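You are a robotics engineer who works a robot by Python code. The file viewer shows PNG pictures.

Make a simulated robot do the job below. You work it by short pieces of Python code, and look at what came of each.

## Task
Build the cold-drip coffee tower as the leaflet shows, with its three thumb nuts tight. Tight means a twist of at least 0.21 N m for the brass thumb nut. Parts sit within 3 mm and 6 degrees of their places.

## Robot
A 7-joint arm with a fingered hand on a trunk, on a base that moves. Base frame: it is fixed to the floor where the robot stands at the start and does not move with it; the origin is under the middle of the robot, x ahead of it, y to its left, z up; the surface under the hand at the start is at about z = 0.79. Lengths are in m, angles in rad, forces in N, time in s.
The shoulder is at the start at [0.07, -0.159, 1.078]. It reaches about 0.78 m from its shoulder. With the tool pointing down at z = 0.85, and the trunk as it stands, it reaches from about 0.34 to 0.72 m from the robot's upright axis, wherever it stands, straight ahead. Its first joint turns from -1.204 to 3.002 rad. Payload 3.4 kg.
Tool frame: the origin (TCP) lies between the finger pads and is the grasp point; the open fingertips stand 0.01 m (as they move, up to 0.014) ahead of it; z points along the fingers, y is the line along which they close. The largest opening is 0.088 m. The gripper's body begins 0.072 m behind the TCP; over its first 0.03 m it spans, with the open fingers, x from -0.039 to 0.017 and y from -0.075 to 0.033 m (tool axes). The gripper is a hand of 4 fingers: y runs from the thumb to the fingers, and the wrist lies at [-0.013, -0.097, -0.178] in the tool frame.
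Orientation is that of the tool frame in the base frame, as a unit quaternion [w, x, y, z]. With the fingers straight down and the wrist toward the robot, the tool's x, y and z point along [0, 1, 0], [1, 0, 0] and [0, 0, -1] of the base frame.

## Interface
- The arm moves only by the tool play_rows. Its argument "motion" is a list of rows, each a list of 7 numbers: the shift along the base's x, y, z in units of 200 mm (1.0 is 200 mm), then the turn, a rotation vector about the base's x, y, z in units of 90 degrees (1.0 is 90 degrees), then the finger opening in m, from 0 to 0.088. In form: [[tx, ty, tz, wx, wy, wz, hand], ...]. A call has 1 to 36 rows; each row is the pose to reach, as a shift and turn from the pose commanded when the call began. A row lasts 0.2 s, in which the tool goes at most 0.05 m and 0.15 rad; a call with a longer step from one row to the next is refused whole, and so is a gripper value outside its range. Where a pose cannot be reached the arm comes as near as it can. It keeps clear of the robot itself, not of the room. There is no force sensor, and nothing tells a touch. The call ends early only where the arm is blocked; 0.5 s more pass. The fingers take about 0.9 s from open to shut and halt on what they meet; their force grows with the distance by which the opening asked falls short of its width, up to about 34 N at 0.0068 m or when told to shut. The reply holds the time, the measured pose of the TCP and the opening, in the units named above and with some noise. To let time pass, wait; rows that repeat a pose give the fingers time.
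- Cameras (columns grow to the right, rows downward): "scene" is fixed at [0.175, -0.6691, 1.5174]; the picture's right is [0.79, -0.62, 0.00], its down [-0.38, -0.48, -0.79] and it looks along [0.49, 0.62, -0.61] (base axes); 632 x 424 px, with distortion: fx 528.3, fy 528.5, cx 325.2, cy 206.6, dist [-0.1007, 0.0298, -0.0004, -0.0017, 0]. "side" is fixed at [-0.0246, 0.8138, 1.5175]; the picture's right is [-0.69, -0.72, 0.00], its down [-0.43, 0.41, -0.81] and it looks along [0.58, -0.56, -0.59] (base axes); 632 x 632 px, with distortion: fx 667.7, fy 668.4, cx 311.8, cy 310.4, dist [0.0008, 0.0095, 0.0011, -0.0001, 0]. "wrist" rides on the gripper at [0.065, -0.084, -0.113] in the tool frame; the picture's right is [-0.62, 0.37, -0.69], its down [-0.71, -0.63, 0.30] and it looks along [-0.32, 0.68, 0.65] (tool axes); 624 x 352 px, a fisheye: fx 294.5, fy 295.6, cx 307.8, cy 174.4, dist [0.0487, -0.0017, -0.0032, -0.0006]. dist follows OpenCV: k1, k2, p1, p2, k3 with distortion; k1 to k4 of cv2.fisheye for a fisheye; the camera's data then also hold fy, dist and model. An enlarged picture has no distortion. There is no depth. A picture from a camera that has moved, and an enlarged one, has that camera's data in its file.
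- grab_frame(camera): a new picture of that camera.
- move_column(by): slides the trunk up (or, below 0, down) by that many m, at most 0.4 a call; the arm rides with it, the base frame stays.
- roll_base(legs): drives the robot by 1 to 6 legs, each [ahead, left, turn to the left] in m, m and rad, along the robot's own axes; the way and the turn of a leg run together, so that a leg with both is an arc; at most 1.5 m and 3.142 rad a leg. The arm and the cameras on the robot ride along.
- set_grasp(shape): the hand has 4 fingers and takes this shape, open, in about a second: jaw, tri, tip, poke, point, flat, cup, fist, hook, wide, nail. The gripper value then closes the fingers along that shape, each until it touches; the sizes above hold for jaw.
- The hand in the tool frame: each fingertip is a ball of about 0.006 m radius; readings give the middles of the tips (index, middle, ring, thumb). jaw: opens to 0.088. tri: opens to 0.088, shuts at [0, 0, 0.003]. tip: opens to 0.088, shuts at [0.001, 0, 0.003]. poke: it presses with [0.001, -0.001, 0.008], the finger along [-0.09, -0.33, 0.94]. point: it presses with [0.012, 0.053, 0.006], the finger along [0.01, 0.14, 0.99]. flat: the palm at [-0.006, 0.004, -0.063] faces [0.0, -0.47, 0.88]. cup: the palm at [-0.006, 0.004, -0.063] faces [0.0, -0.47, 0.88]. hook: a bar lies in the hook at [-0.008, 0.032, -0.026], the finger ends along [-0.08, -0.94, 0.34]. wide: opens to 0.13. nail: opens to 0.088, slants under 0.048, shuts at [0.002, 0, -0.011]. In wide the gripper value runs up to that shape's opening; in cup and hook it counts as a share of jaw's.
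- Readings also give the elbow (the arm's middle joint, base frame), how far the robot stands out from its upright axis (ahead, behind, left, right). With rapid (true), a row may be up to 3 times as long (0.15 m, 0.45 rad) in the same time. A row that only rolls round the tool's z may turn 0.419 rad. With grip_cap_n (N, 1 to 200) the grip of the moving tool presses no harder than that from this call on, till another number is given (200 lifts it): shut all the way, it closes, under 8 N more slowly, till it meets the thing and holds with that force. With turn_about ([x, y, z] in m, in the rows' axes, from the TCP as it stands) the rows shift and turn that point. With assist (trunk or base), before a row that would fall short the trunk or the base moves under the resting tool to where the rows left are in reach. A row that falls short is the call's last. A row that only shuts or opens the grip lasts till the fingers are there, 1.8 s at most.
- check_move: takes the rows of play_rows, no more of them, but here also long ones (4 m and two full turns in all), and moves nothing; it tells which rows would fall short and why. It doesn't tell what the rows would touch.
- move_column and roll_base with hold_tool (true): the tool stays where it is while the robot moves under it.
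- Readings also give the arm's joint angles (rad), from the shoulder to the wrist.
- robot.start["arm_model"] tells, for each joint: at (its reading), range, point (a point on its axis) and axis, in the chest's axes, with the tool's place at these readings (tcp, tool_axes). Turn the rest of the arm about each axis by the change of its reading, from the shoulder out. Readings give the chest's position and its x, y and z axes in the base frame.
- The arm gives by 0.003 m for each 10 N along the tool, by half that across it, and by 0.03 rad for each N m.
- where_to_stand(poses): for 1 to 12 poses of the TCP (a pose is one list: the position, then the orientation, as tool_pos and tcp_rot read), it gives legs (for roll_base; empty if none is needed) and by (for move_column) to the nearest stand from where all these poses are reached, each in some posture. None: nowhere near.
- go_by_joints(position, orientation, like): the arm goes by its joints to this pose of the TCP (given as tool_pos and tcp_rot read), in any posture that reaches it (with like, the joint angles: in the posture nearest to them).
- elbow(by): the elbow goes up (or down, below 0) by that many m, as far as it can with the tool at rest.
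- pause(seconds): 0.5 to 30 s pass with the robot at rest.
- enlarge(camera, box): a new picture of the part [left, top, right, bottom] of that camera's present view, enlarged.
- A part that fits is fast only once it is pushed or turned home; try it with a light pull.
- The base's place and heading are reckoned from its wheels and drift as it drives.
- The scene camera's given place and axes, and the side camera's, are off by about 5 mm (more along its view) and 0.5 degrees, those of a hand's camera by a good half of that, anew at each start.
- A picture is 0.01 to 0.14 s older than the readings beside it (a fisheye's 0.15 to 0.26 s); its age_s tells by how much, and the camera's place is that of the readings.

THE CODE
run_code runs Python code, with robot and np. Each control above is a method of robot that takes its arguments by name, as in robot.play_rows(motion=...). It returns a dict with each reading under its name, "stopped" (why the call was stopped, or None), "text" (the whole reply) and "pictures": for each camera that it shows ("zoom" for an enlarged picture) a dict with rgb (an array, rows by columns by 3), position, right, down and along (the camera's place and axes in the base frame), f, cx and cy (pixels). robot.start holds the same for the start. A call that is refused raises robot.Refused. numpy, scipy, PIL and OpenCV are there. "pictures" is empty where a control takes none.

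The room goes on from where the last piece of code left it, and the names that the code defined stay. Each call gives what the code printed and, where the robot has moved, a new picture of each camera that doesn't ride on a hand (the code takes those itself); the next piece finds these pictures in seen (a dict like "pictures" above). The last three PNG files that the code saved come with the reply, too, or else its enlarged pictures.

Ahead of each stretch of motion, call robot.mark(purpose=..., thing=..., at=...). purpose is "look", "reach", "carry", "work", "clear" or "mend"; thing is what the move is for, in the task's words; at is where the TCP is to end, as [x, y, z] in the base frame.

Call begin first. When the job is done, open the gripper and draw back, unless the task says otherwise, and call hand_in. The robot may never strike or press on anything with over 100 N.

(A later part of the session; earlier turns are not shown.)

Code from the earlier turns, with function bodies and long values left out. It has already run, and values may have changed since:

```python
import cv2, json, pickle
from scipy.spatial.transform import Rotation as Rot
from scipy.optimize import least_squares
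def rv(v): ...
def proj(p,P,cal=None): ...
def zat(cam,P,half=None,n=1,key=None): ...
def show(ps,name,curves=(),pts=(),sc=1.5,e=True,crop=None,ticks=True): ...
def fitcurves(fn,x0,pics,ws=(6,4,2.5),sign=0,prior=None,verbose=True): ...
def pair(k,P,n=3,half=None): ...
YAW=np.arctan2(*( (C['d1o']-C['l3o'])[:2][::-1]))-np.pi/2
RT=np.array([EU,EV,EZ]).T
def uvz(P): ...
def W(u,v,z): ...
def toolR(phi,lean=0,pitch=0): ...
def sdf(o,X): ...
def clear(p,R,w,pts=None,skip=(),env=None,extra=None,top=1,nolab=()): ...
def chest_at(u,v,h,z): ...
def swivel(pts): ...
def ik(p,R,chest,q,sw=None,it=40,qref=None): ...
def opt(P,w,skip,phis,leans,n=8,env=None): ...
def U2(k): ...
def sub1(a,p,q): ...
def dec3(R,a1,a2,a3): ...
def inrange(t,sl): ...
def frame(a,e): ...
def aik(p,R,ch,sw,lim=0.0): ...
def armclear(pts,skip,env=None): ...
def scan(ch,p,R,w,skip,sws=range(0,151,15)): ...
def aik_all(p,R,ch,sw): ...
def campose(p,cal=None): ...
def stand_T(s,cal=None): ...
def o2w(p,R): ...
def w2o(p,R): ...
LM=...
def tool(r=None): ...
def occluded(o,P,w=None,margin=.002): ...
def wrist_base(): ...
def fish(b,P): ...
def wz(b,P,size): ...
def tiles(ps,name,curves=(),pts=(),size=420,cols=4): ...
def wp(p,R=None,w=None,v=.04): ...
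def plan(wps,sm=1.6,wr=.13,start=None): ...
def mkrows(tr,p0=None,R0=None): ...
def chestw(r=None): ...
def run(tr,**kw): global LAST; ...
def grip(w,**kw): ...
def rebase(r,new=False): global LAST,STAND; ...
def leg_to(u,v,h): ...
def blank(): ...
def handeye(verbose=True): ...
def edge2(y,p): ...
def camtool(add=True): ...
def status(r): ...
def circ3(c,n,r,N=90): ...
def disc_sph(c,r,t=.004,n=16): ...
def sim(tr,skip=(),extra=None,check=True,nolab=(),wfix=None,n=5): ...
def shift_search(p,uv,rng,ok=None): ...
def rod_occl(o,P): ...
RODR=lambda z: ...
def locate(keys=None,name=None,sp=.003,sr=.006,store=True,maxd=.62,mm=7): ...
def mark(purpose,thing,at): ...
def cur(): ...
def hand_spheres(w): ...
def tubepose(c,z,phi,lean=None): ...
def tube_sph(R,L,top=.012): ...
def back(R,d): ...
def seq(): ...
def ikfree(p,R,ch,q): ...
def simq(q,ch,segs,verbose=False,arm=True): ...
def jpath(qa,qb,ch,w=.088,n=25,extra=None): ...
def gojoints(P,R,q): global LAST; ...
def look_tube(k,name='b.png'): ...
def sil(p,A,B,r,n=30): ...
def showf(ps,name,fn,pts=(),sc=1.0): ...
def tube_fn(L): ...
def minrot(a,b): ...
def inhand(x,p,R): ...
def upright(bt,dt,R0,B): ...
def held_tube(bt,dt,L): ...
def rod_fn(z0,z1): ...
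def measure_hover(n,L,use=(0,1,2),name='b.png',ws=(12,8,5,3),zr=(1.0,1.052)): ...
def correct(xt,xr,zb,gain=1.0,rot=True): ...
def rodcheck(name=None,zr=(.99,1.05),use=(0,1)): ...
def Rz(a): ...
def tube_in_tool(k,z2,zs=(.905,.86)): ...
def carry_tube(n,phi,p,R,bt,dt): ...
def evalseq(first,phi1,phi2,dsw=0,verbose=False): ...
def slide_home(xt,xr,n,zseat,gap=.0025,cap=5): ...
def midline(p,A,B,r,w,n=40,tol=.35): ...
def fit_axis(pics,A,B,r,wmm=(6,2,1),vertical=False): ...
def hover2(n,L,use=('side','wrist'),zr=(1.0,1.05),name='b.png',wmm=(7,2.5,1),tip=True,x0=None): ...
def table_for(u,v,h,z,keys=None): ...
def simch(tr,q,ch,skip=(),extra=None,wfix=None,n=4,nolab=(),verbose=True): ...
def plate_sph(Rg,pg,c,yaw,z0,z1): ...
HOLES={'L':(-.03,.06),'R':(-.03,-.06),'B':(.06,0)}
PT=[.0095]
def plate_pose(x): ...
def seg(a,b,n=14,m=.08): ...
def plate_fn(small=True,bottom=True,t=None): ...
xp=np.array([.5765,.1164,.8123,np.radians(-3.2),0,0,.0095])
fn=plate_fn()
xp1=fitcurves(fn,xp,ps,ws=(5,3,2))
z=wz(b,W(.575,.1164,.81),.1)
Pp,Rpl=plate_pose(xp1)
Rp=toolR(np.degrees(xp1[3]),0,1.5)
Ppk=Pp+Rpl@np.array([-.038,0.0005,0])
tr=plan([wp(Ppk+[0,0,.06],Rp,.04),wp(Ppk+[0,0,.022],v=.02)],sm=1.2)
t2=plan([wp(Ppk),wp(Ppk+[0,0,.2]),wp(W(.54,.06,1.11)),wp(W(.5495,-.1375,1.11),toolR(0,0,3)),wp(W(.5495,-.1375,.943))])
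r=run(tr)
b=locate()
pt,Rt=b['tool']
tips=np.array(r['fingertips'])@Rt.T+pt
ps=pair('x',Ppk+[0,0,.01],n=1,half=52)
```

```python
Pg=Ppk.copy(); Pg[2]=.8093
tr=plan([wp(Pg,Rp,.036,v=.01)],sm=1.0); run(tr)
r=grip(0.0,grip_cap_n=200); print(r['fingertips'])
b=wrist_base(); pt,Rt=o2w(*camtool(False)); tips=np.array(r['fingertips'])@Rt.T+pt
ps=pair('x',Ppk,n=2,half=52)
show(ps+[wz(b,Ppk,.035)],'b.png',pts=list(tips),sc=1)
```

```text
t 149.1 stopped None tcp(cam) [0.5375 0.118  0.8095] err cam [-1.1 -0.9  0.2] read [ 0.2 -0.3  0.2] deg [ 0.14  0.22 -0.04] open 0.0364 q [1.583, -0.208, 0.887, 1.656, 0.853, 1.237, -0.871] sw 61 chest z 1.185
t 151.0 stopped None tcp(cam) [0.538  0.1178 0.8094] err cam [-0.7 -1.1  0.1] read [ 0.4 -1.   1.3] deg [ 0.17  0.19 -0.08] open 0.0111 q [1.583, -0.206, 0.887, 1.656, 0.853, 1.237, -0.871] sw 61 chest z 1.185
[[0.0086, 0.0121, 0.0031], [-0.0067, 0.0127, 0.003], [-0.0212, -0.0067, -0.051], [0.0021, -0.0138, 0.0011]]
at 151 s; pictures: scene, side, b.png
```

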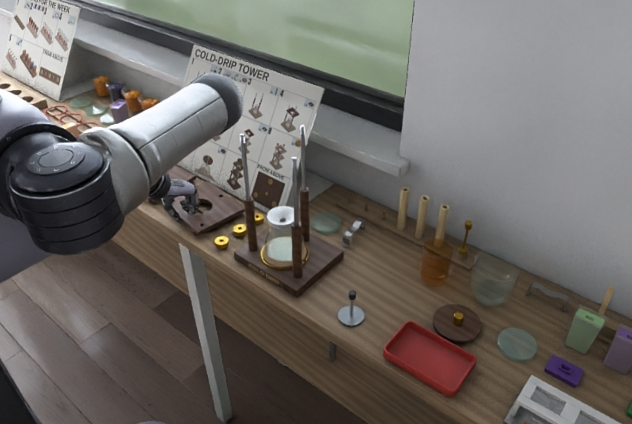

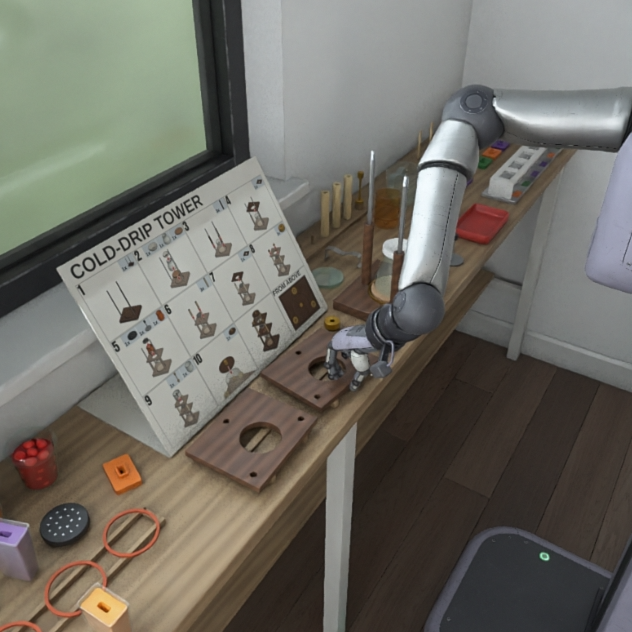

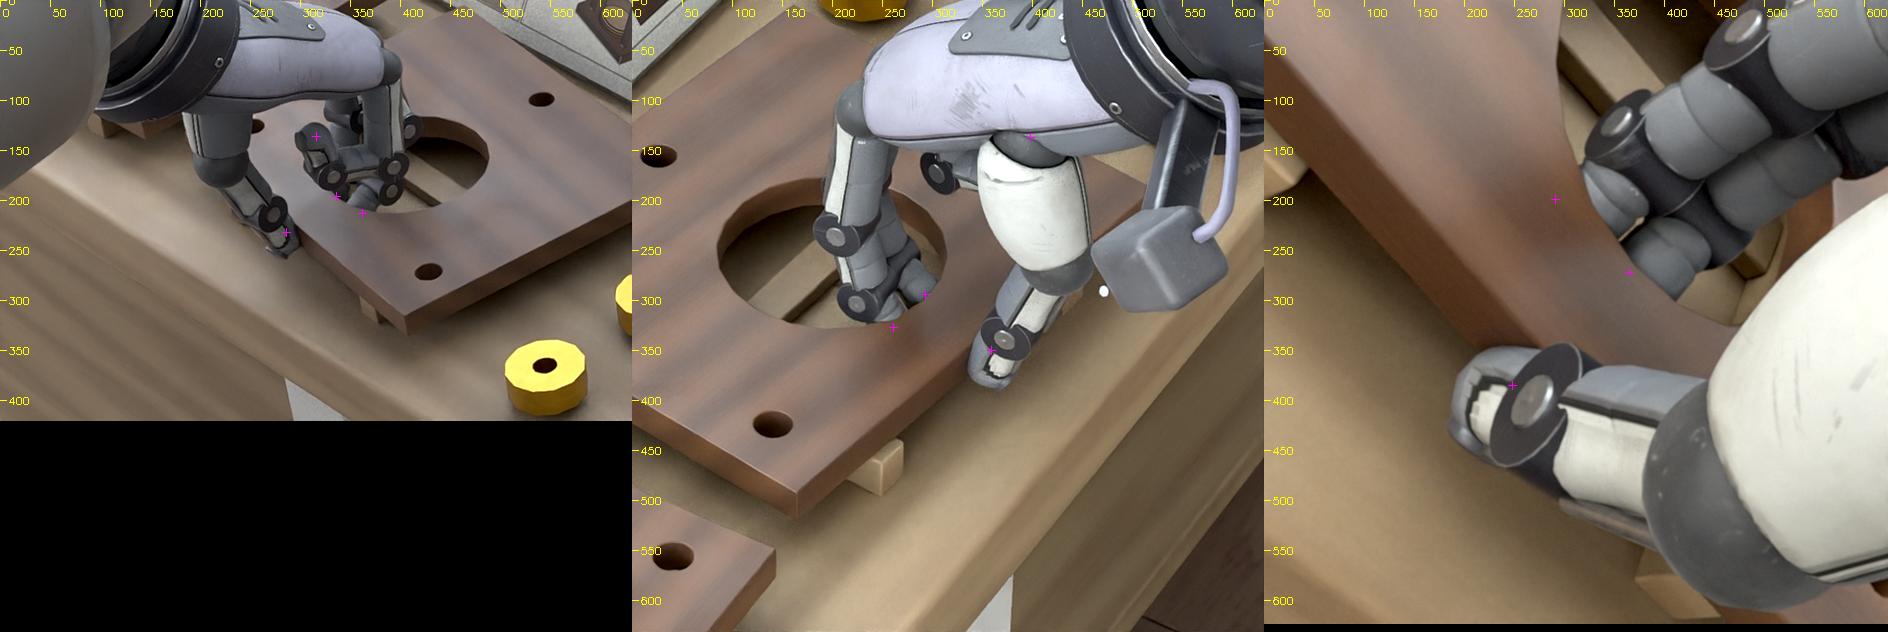

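```python
ps=pair('p1',W(.585,.1164,.81),n=2,half=66)
fn=plate_fn(t=PT[0])
xg=fitcurves(fn,xp1[:6],ps,ws=(8,5,3,2)); print(np.round((xg[:3]-xp1[:3])*1e3,1),np.degrees(xg[3:6]))
showf(ps,'a.png',lambda p:fn(xg,p),sc=1.5)
```

```text
fit [ 0.5764  0.1148  0.8124 -0.1217  0.0013 -0.0008] med 0.27 n 423
[-0.2 -1.4  0.2] [-6.9704  0.0762 -0.0484]
at 151 s; pictures: a.png
```

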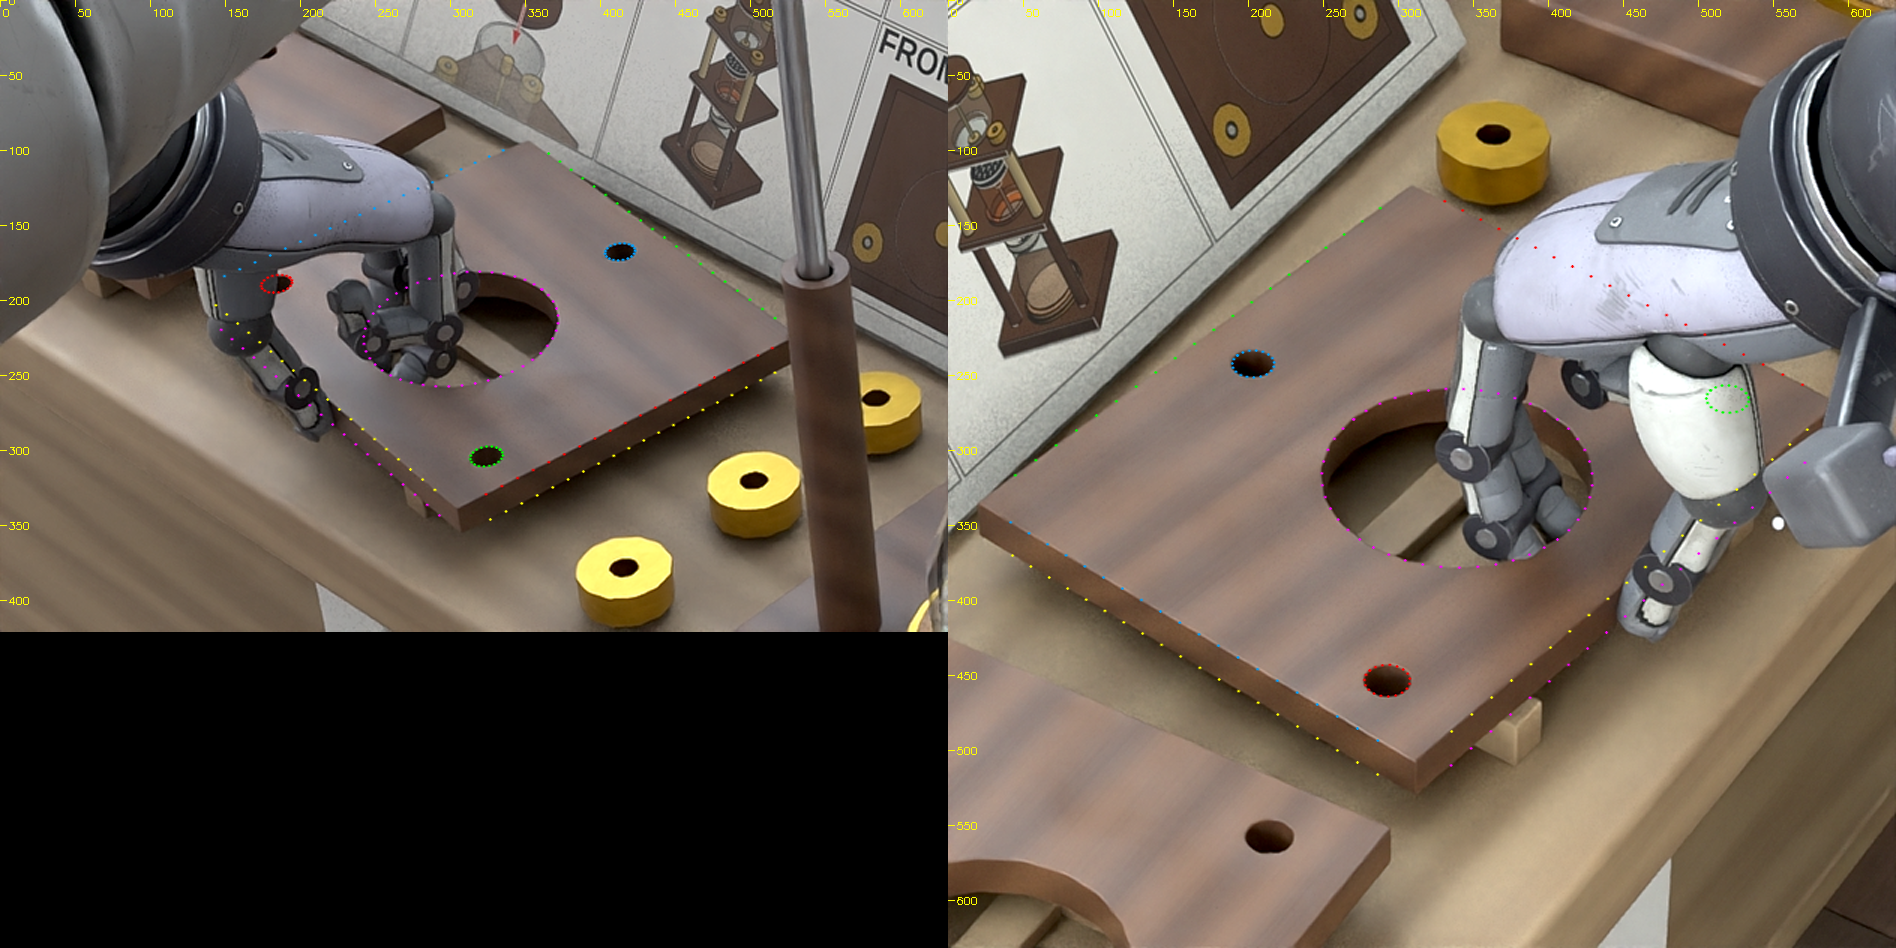

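```python
mark('carry','plate',W(.5495,-.1375,.942))
for k in list(LM):
    if k.startswith('p1'): LM.pop(k)
p,R=cur()
tr=plan([wp(p+[0,0,.008],v=.004),wp(p+[0,0,.025],v=.008)],sm=1.0); r=run(tr); print(r['fingertips'])
ps=pair('p1',W(.585,.1164,.83),n=2,half=70)
x0=xg.copy(); x0[2]+=.025
show(ps,'b.png',curves=plate_fn(t=PT[0])(x0,ps[0]),sc=1.5)
```

```text
t 152.8 stopped None tcp(cam) [0.5385 0.1194 0.8337] err cam [-0.1  0.5 -0.6] read [-0.5  0.8  0.1] deg [-0.13  0.07 -0.02] open 0.0099 q [1.644, -0.188, 0.93, 1.705, 0.901, 1.26, -0.894] sw 61 chest z 1.185
[[0.0105, 0.0116, 0.003], [-0.0069, 0.0133, 0.0037], [-0.0205, -0.004, -0.0545], [-0.0009, -0.0131, 0.0026]]
at 153 s; pictures: scene, side, b.png
```

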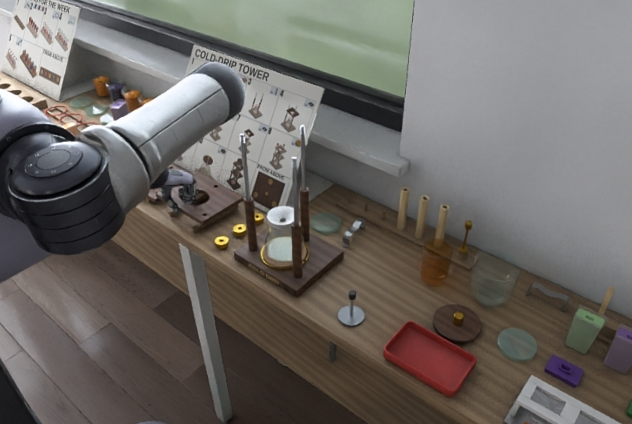

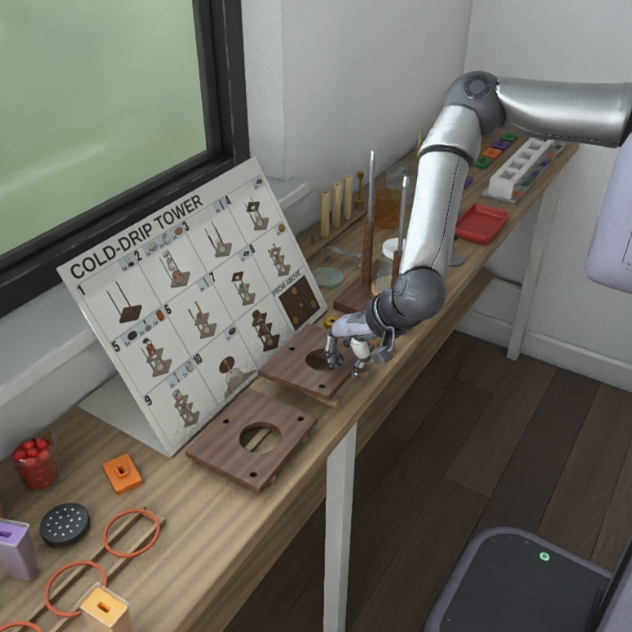

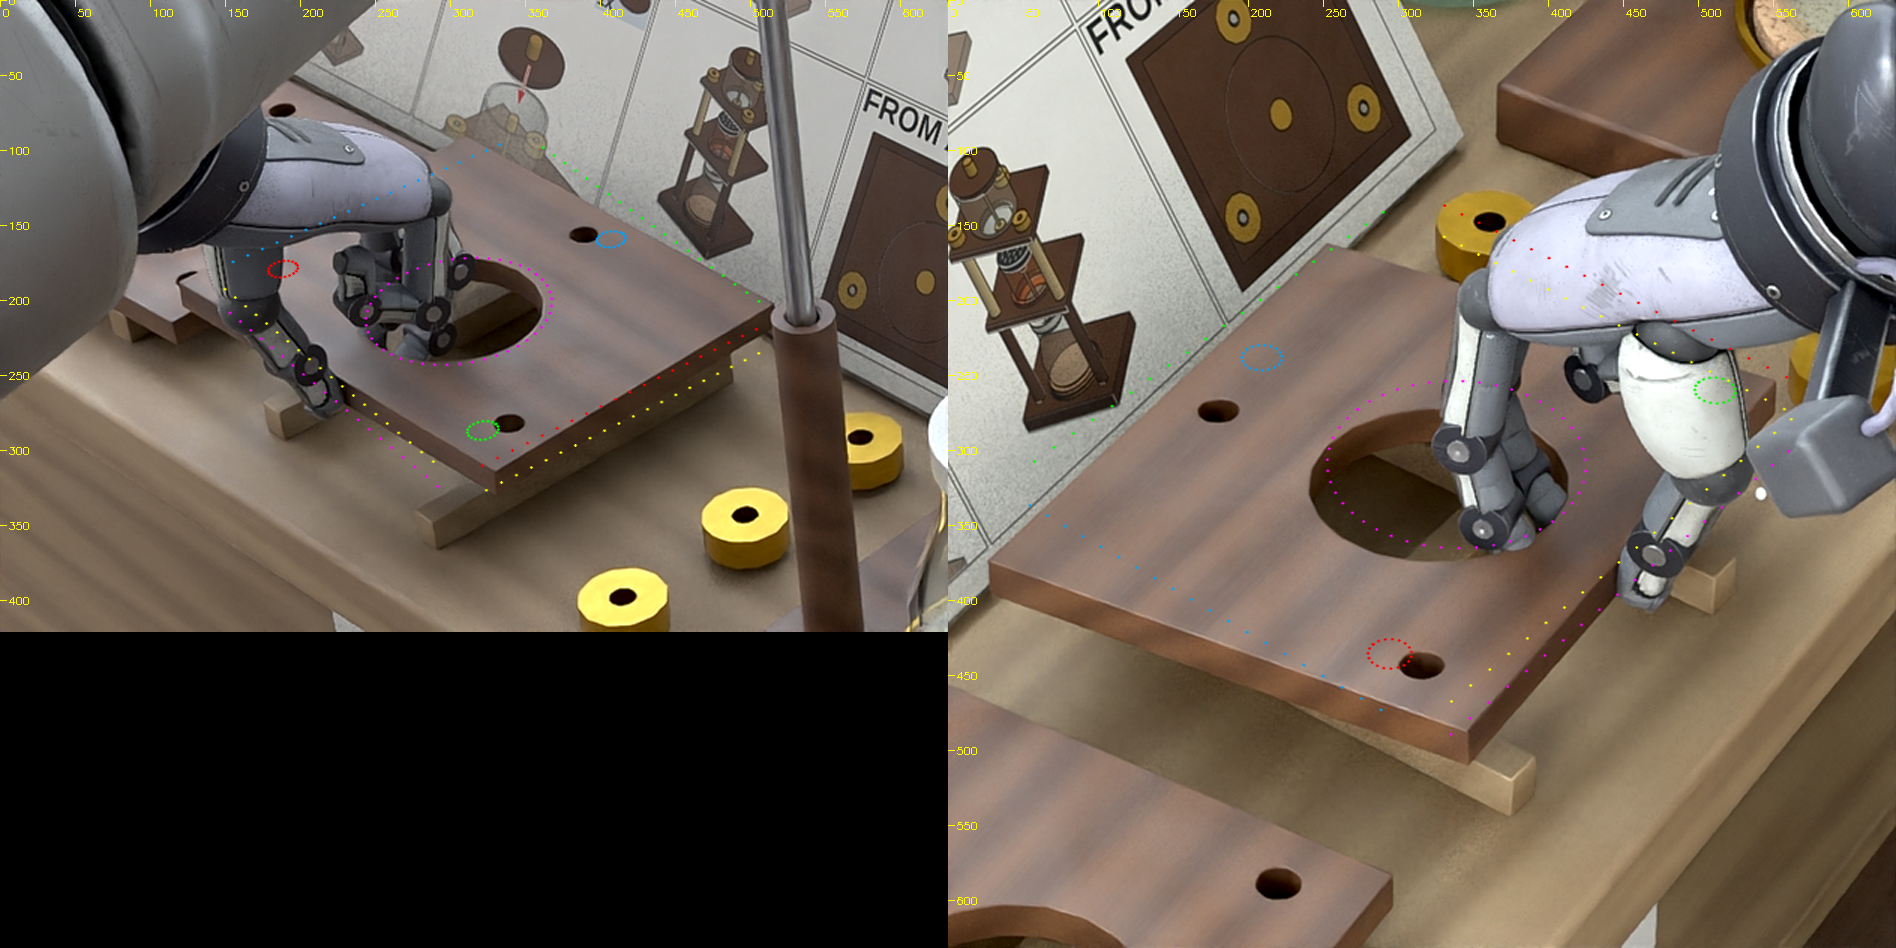

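```python
def edge_maps(p):
    if 'gx' not in p:
        g=cv2.GaussianBlur(p['rgb'].astype(np.float32),(0,0),1.6); g=np.log(g+15)
        p['gx']=cv2.Sobel(g,cv2.CV_32F,1,0,ksize=3)/8; p['gy']=cv2.Sobel(g,cv2.CV_32F,0,1,ksize=3)/8
    return p['gx'],p['gy']
def edge_score(fn,x,pics):
    s=0
    for p in pics:
        gx,gy=edge_maps(p); cs=fn(x,p); uv=proj(p,np.vstack(cs)); k=0; T=[]
        for c in cs: T.append(np.gradient(uv[k:k+len(c)],axis=0)); k+=len(c)
        t=np.vstack(T); t/=np.linalg.norm(t,axis=1)[:,None]+1e-9
        H,Wd=gx.shape[:2]; ok=(uv[:,0]>1)&(uv[:,0]<Wd-2)&(uv[:,1]>1)&(uv[:,1]<H-2); i=np.round(uv[ok]).astype(int)
        g=np.linalg.norm(gx[i[:,1],i[:,0]]*t[ok,1:2]-gy[i[:,1],i[:,0]]*t[ok,0:1],axis=1); s+=np.minimum(g,.06).sum()
    return s
def from_clicks(pics,clicks,x0):
    def f(x):
        P,R=plate_pose(x); r=[]
        for ip,loc,uv in clicks: r+=list(proj(pics[ip],P+R@np.array([*loc,0])).ravel()-uv)
        return np.r_[r,(x-x0)*10]
    return least_squares(f,x0,x_scale=1e-3).x
cl=[(0,HOLES['B'],(583/1.5,234/1.5)),(0,HOLES['R'],(509/1.5,423/1.5)),(0,(-.05,-.075),(496/1.5,470/1.5)),(1,HOLES['B'],((1218-948)/1.5,411/1.5)),(1,HOLES['L'],((1421-948)/1.5,665/1.5)),(1,(.075,.075),((990-948)/1.5,562/1.5)),(1,(-.05,.075),((1468-948)/1.5,730/1.5))]
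xl=from_clicks(ps,cl,x0); fn=plate_fn(t=PT[0]); xl=fitcurves(fn,xl,ps,ws=(4,3,2)); print(np.round((xl[:3]-x0[:3])*1e3,1),np.degrees(xl[3:6]))
b=wrist_base(); z=wz(b,W(*xl[:3])-[.01,0,0],.1)
showf(ps+[z],'a.png',lambda p:fn(xl,p),sc=1)
```

```text
fit [0.5774 0.1209 0.8349 0.0458 0.0516 0.056 ] med 0.26 n 424
[ 1.   6.1 -2.5] [2.6215 2.9536 3.2073]
at 153 s; pictures: a.png
```

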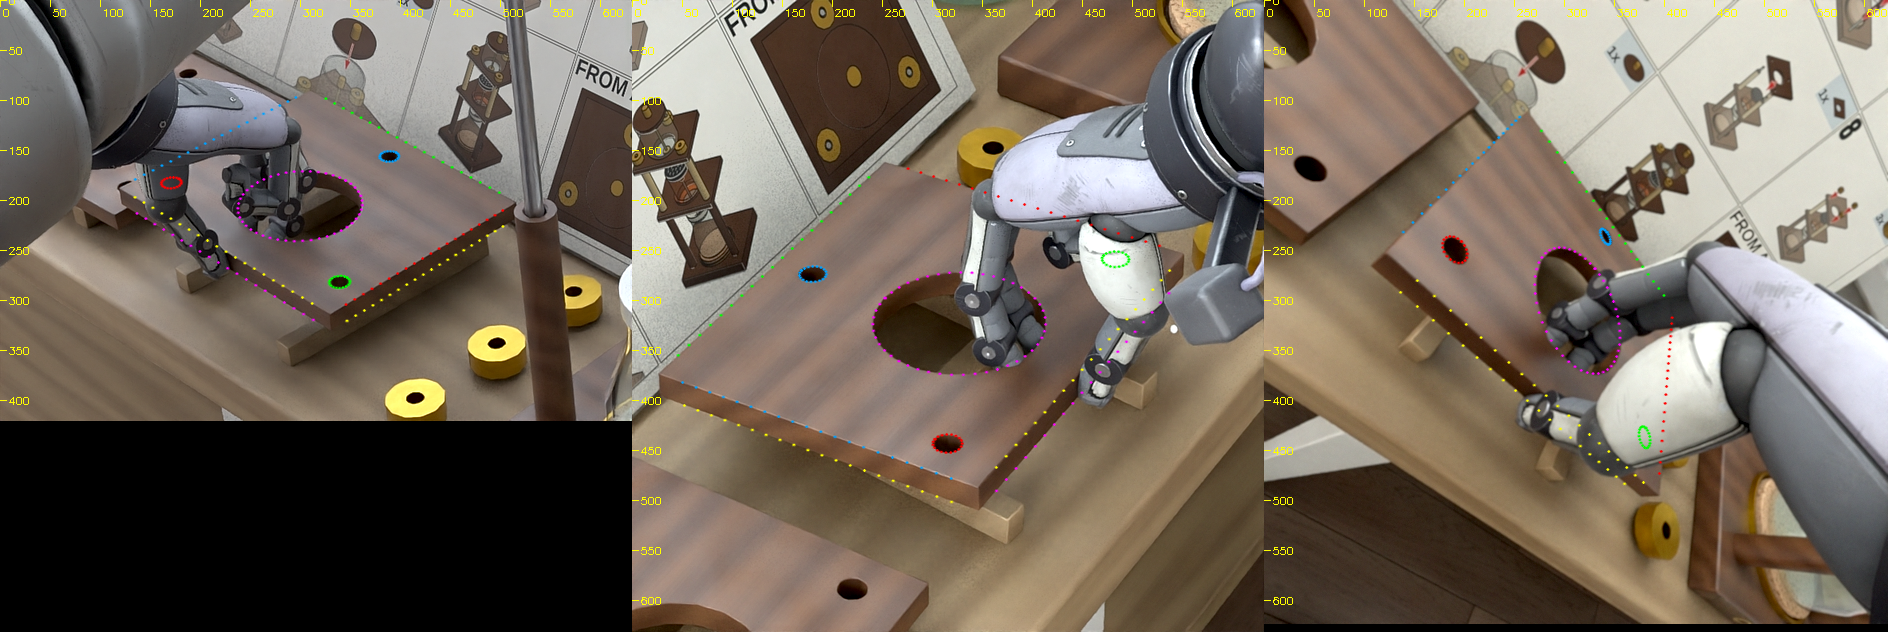

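```python
def plate_inhand(x,p,R):
    P,Rq=plate_pose(x); return (P-p)@R,R.T@Rq
def plate_x(P,Rq):
    M=rv([0,0,-YAW])@Rq; yaw=np.arctan2(M[1,0]-M[0,1],M[0,0]+M[1,1]); t=Rot.from_matrix(rv([0,0,-yaw])@M).as_rotvec(); return np.array([*(P@RT),yaw,t[0],t[1]])
print(plate_x(*plate_pose(xl))-xl)
r=robot.pause(seconds=2); LAST=r; print(r['opening'],r['fingertips'])
ps=pair('p1',W(.585,.1164,.83),n=2,half=70)
xl2=fitcurves(fn,xl,ps,ws=(10,6,4,3,2)); print(np.round((xl2[:3]-xl[:3])*1e3,1),np.degrees(xl2[3:6]))
showf(ps,'a.png',lambda p:fn(xl2,p),sc=1)
```

```text
[0. 0. 0. 0. 0. 0.]
0.0105 [[0.0069, 0.0124, 0.0029], [-0.0074, 0.0122, 0.003], [-0.0205, -0.004, -0.0545], [0.0023, -0.0144, 0.0027]]
fit [ 0.5775  0.1177  0.8349 -0.026   0.0131  0.0559] med 0.26 n 429
[ 0.1 -3.3  0. ] [-1.4887  0.7478  3.2052]
at 155 s; pictures: scene, side, a.png
```

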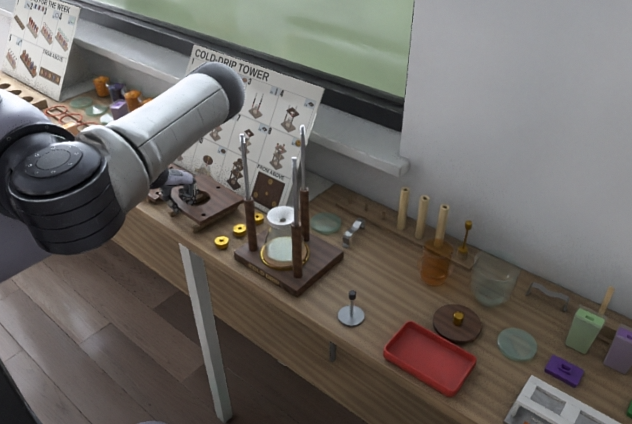

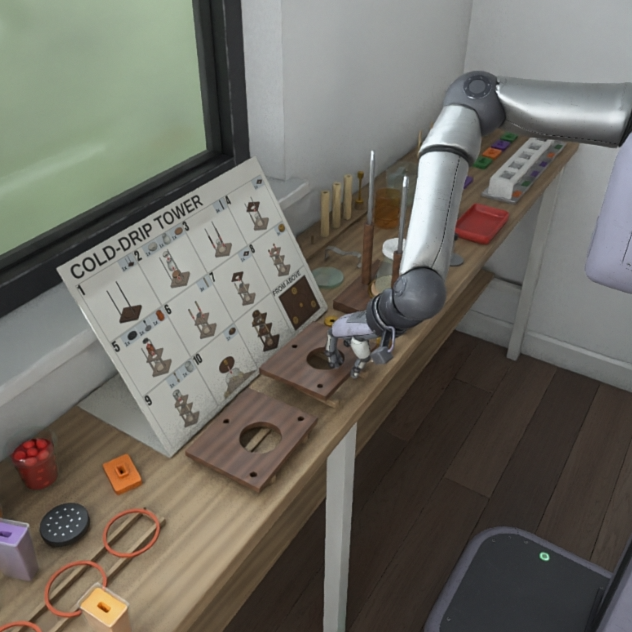

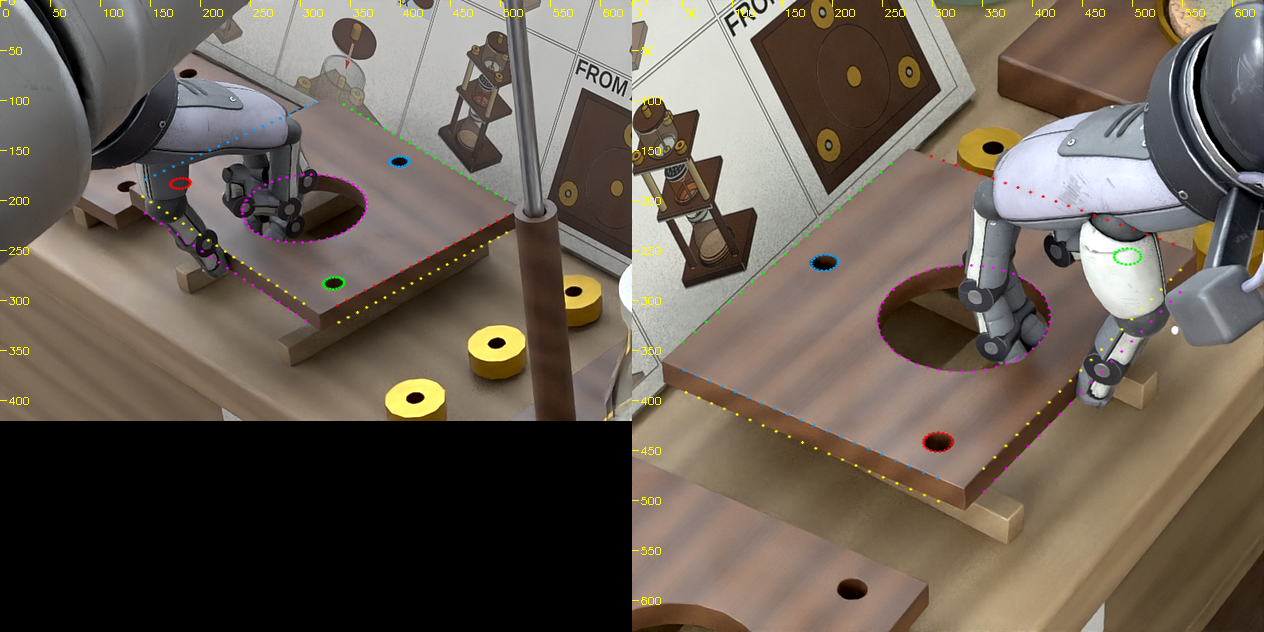

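```python
def track_plate(x0,n=1,name=None,cams=('scene','side'),half=70,span=7,use_wrist=False):
    c=W(x0[0]+.01,x0[1],x0[2]); ps=[zat(k,c,n=n,half=half) for k in cams]; fn=plate_fn(t=PT[0])
    P0,R0=plate_pose(x0); piv=P0+R0@np.array([-.045,0,0]); best=[]
    for dy in np.radians(np.arange(-span,span+.1,1.)):
        for dr in np.radians(np.arange(-span*.6,span*.6+.1,1.4)):
            Q=rv([0,0,dy])@R0@rv([dr,0,0]); x=plate_x(piv-Q@np.array([-.045,0,0]),Q); best.append((edge_score(fn,x,ps),x))
    best.sort(key=lambda a:-a[0]); out=[]
    for s,x in best[:3]:
        y=fitcurves(fn,x,ps,ws=(10,6,4,3,2),verbose=False); out.append((edge_score(fn,y,ps),y))
    out.sort(key=lambda a:-a[0]); y=out[0][1]
    print('plate',np.round(y[:3],4),'yaw,roll,pitch',np.round(np.degrees(y[3:]),2),'score',round(float(out[0][0]),1))
    if name: showf(ps,name,lambda p:fn(y,p),sc=1.2)
    return y,ps
y=xl2
for i in range(3):
    r=robot.pause(seconds=.5); LAST=r; print(r['time'],r['opening'],r['fingertips'])
    y,ps=track_plate(y,name='a.png')
```

```text
155.3 0.0111 [[0.0044, 0.0134, 0.004], [-0.0077, 0.0071, 0.0009], [-0.0205, -0.004, -0.0545], [0.0112, -0.0131, 0.0004]]
plate [0.5765 0.1124 0.8337] yaw,roll,pitch [-5.91  4.41  1.55] score 12.0
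155.8 0.0101 [[0.0062, 0.0133, 0.0039], [-0.0086, 0.008, 0.0024], [-0.0205, -0.004, -0.0545], [0.0081, -0.0135, 0.002]]
plate [0.5755 0.108  0.8343] yaw,roll,pitch [-14.58   6.95   2.27] score 13.4
156.3 0.0098 [[0.0073, 0.0049, 0.0009], [-0.006, 0.0149, 0.0052], [-0.0205, -0.004, -0.0545], [-0.0167, -0.0084, -0.0015]]
plate [0.5772 0.1128 0.8353] yaw,roll,pitch [-8.5   7.07  2.38] score 10.0
at 157 s; pictures: scene, side, a.png
```

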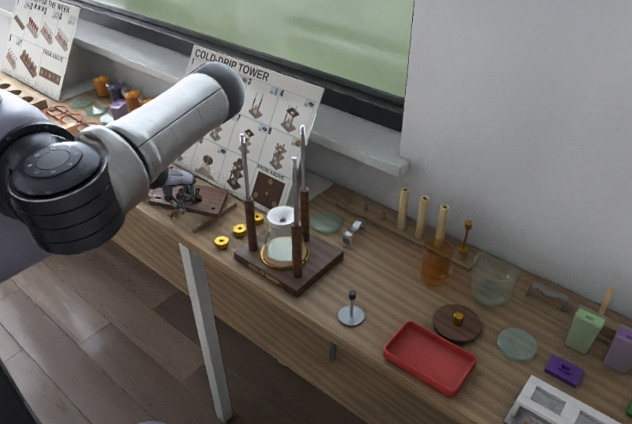

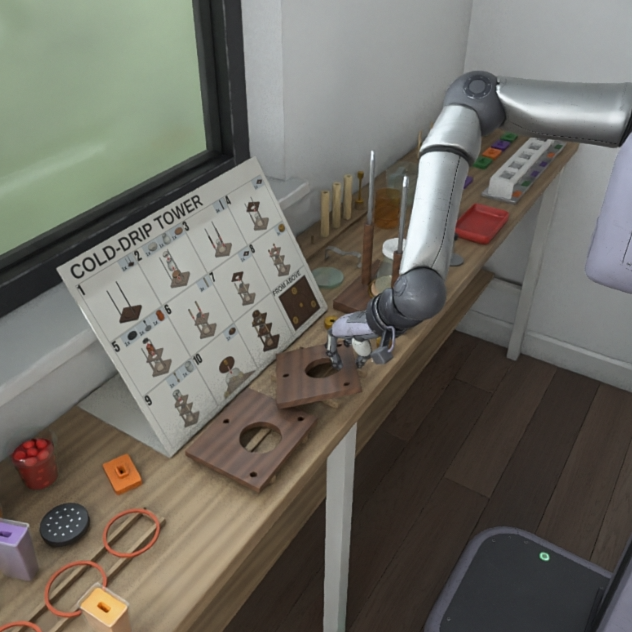

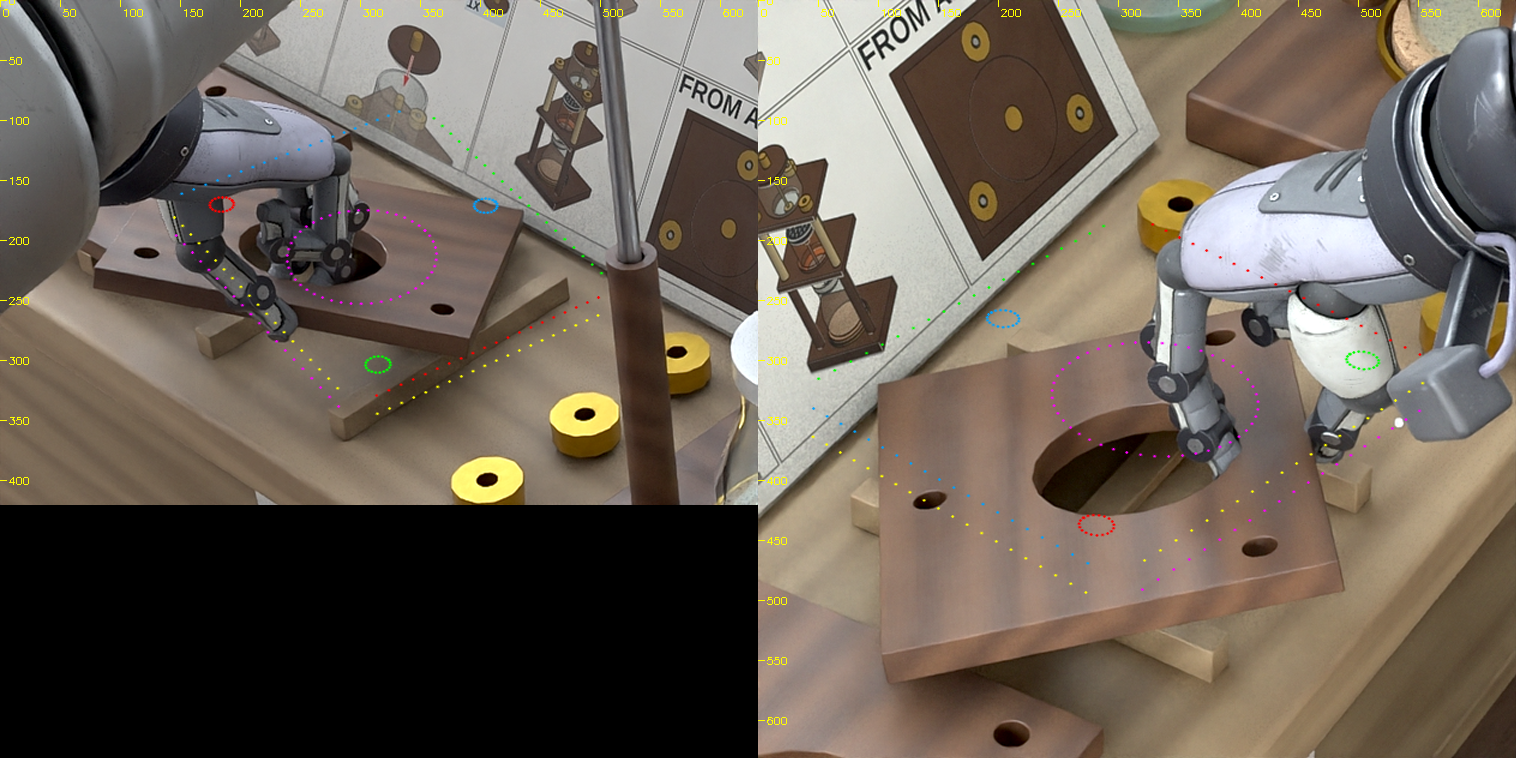

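```python
mark('mend','plate',cur()[0])
r=grip(0.0,grip_cap_n=12); print(r['time'],r['opening'],r['fingertips'])
ps=pair('p1',W(.575,.125,.83),n=1,half=80); show(ps,'a.png',sc=1.3)
```

```text
t 157.4 stopped None tcp(cam) [0.5397 0.117  0.8334] err cam [ 1.1 -1.9 -0.9] read [-1.3  0.2 -0. ] deg [-0.23  0.02 -0.05] open 0.0118 q [1.646, -0.187, 0.929, 1.709, 0.901, 1.262, -0.892] sw 61 chest z 1.185
157.4 0.0118 [[0.0054, 0.0133, 0.004], [-0.0079, 0.007, 0.0012], [-0.0205, -0.004, -0.0545], [0.01, -0.0148, 0.0016]]
at 157 s; pictures: scene, side, a.png
```

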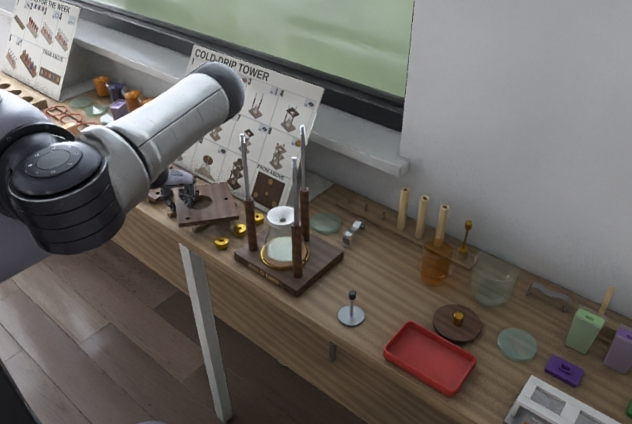

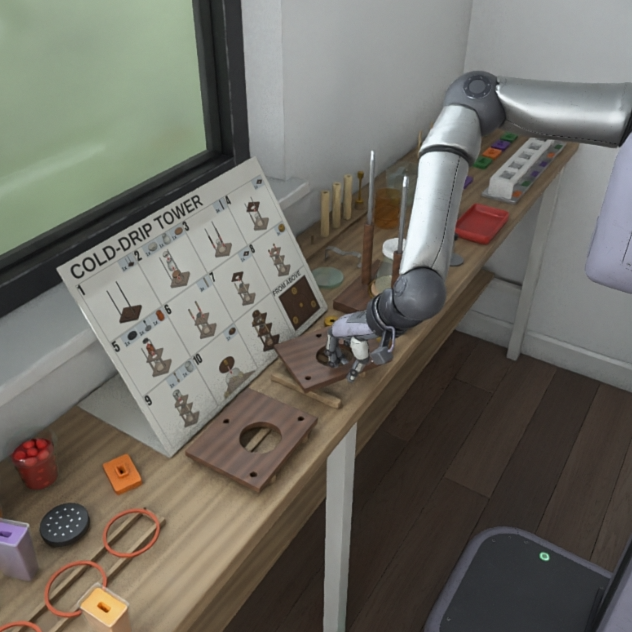

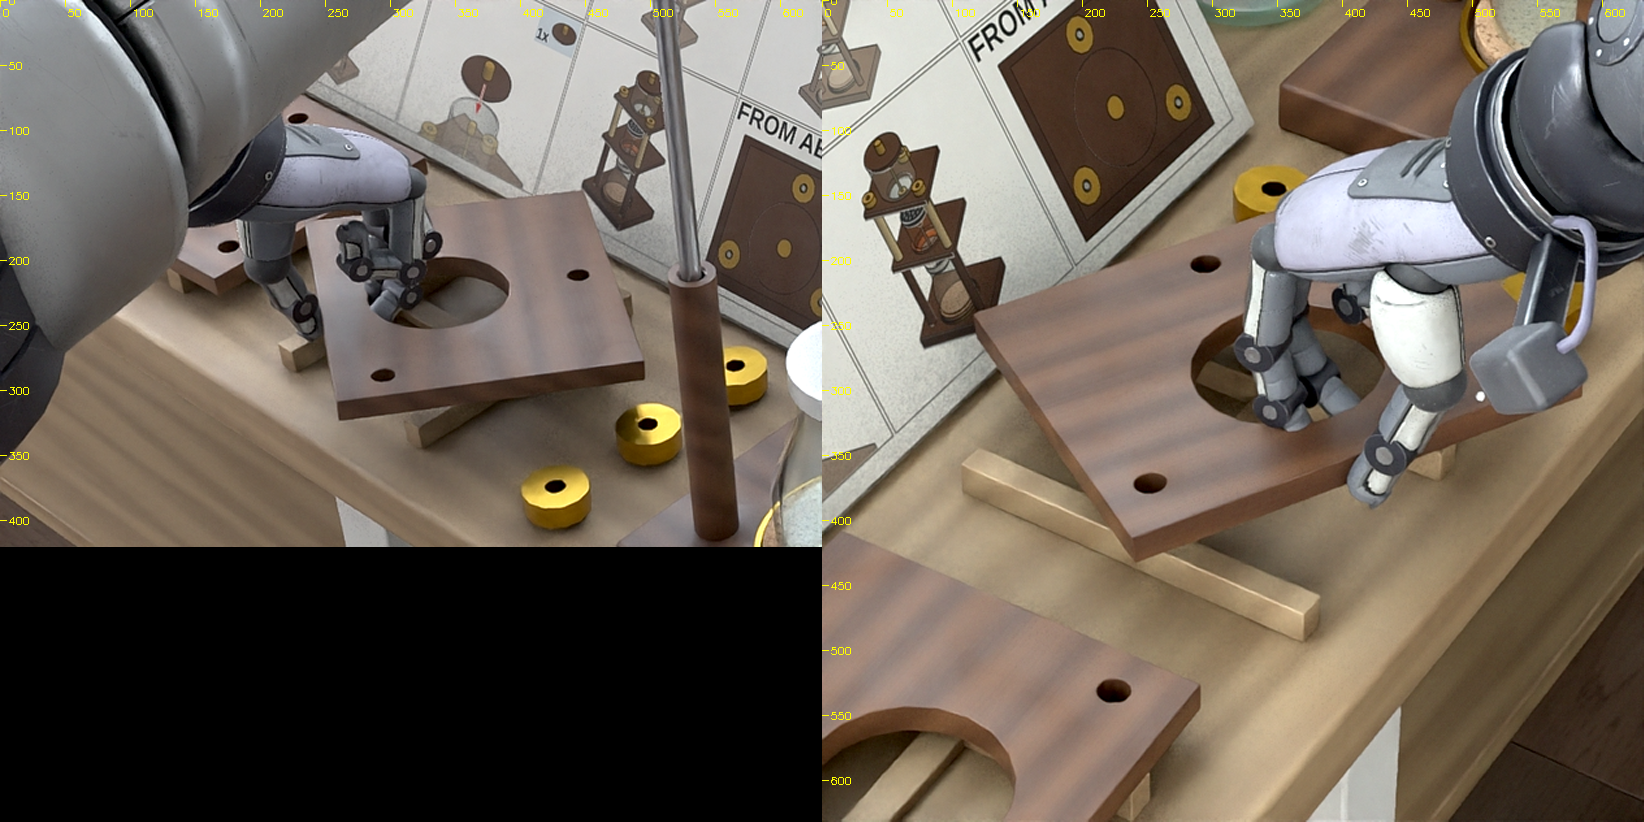

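```python
for i in range(3):
    r=robot.pause(seconds=.5); LAST=r; print(r['time'],r['opening'],r['fingertips'])
    if abs(r['fingertips'][3][0])>.018: break
ps=pair('p1',W(.575,.125,.83),n=1,half=80); show(ps,'a.png',sc=1.3)
```

```text
157.9 0.0139 [[0.0077, 0.012, 0.0029], [-0.0071, 0.0112, 0.0033], [-0.0205, -0.004, -0.0545], [0.0014, -0.0162, 0.0023]]
158.4 0.0139 [[0.0077, 0.012, 0.0029], [-0.0071, 0.0112, 0.0033], [-0.0205, -0.004, -0.0545], [0.0014, -0.0162, 0.0023]]
158.9 0.0139 [[0.0077, 0.012, 0.0029], [-0.0071, 0.0112, 0.0033], [-0.0205, -0.004, -0.0545], [0.0014, -0.0162, 0.0023]]
at 159 s; pictures: scene, side, a.png
```

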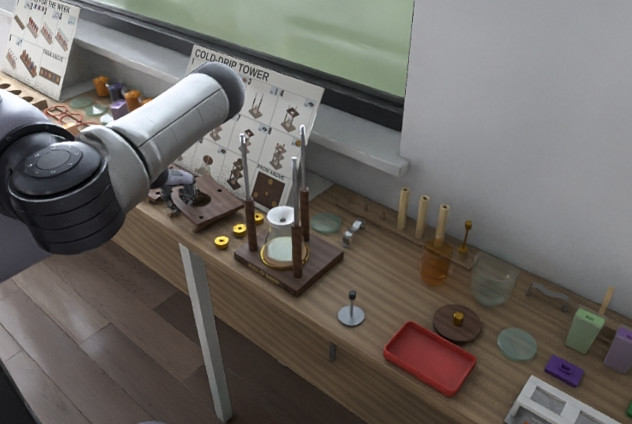

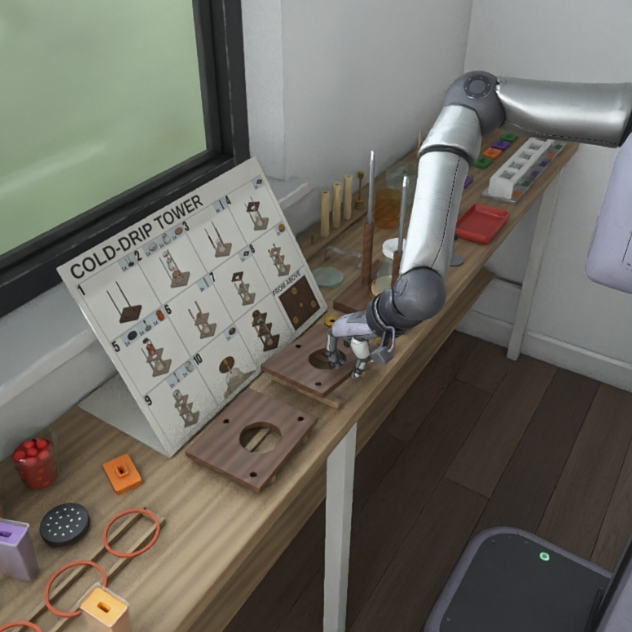

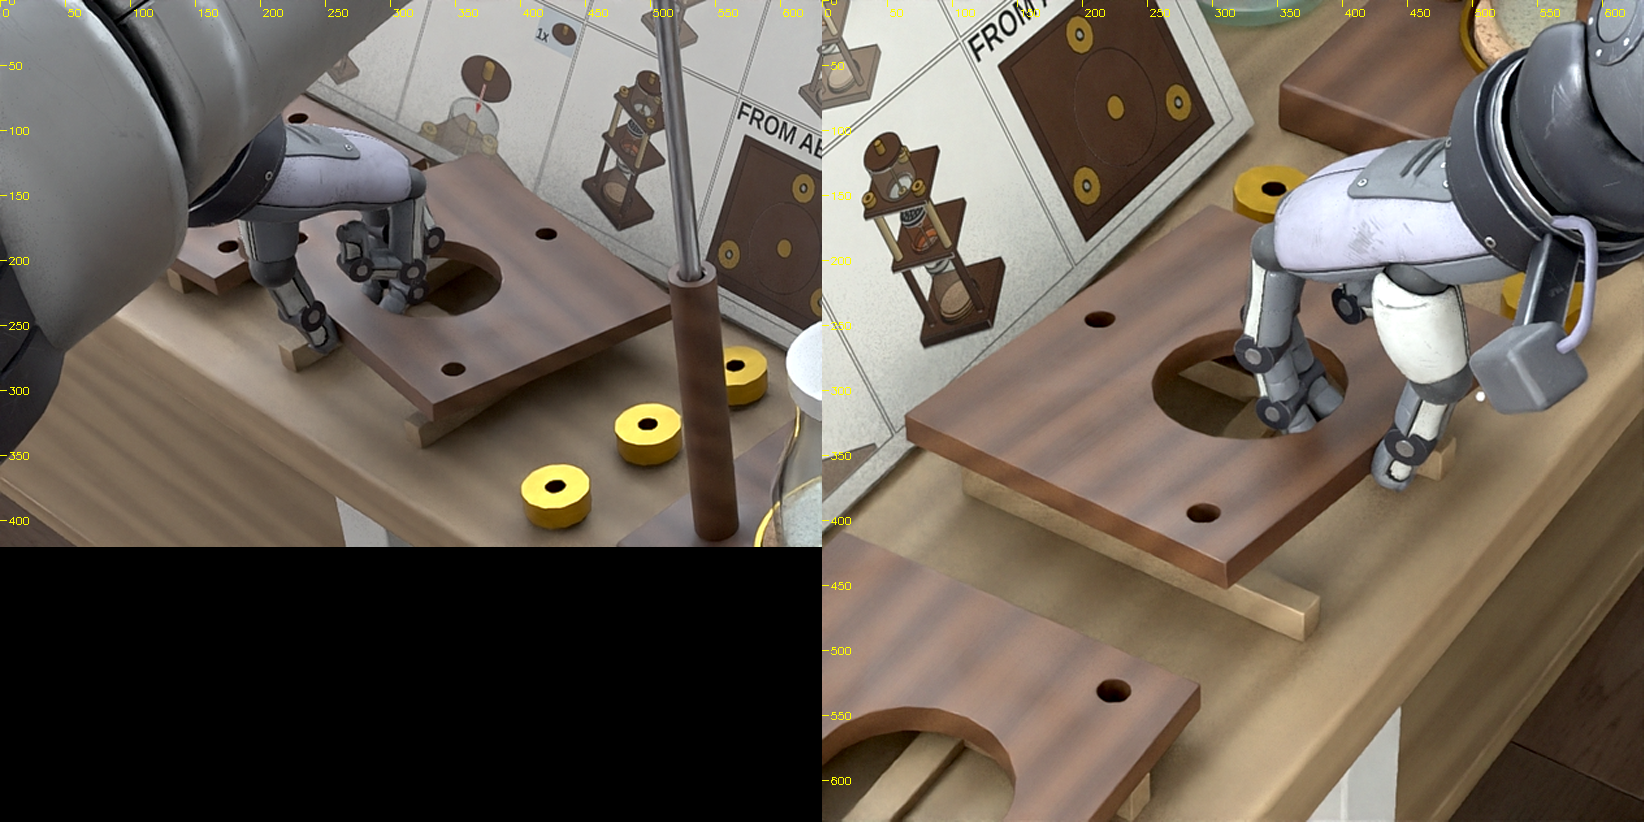

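```python
cl=[(0,HOLES['B'],(546/1.3,233/1.3)),(0,HOLES['R'],(453/1.3,369/1.3)),(0,(-.05,-.075),(433/1.3,404/1.3)),(1,HOLES['B'],((1100-822)/1.3,319/1.3)),(1,HOLES['L'],((1203-822)/1.3,513/1.3)),(1,(.075,.075),((907-822)/1.3,415/1.3)),(1,(-.05,.075),((1227-822)/1.3,564/1.3))]
xl=from_clicks(ps,cl,xl2); fn=plate_fn(t=PT[0]); xl=fitcurves(fn,xl,ps,ws=(4,3,2)); print(np.degrees(xl[3:6]))
P,Rq=plate_pose(xl); print('bottom corners z',[round((P+Rq@np.array([a,b_,-.01]))[2],4) for a in(-.05,.075) for b_ in(-.075,.075)])
showf(ps,'a.png',lambda p:fn(xl,p),sc=1.2)
b=locate()
```

```text
fit [ 0.576   0.1147  0.8331 -0.1026  0.0516  0.0944] med 0.26 n 433
[-5.8774  2.9583  5.4068]
bottom corners z [np.float64(0.824), np.float64(0.8317), np.float64(0.8122), np.float64(0.8199)]
locate: tcp off (u,v,z) mm [-0.8  2.2 -0.2] rot deg [ 0.03  0.05 -0.1 ] sd [0.8 1.3 0.9] {'nut1': 0.0, 'p2_R': 0.0}
at 159 s; pictures: a.png
```

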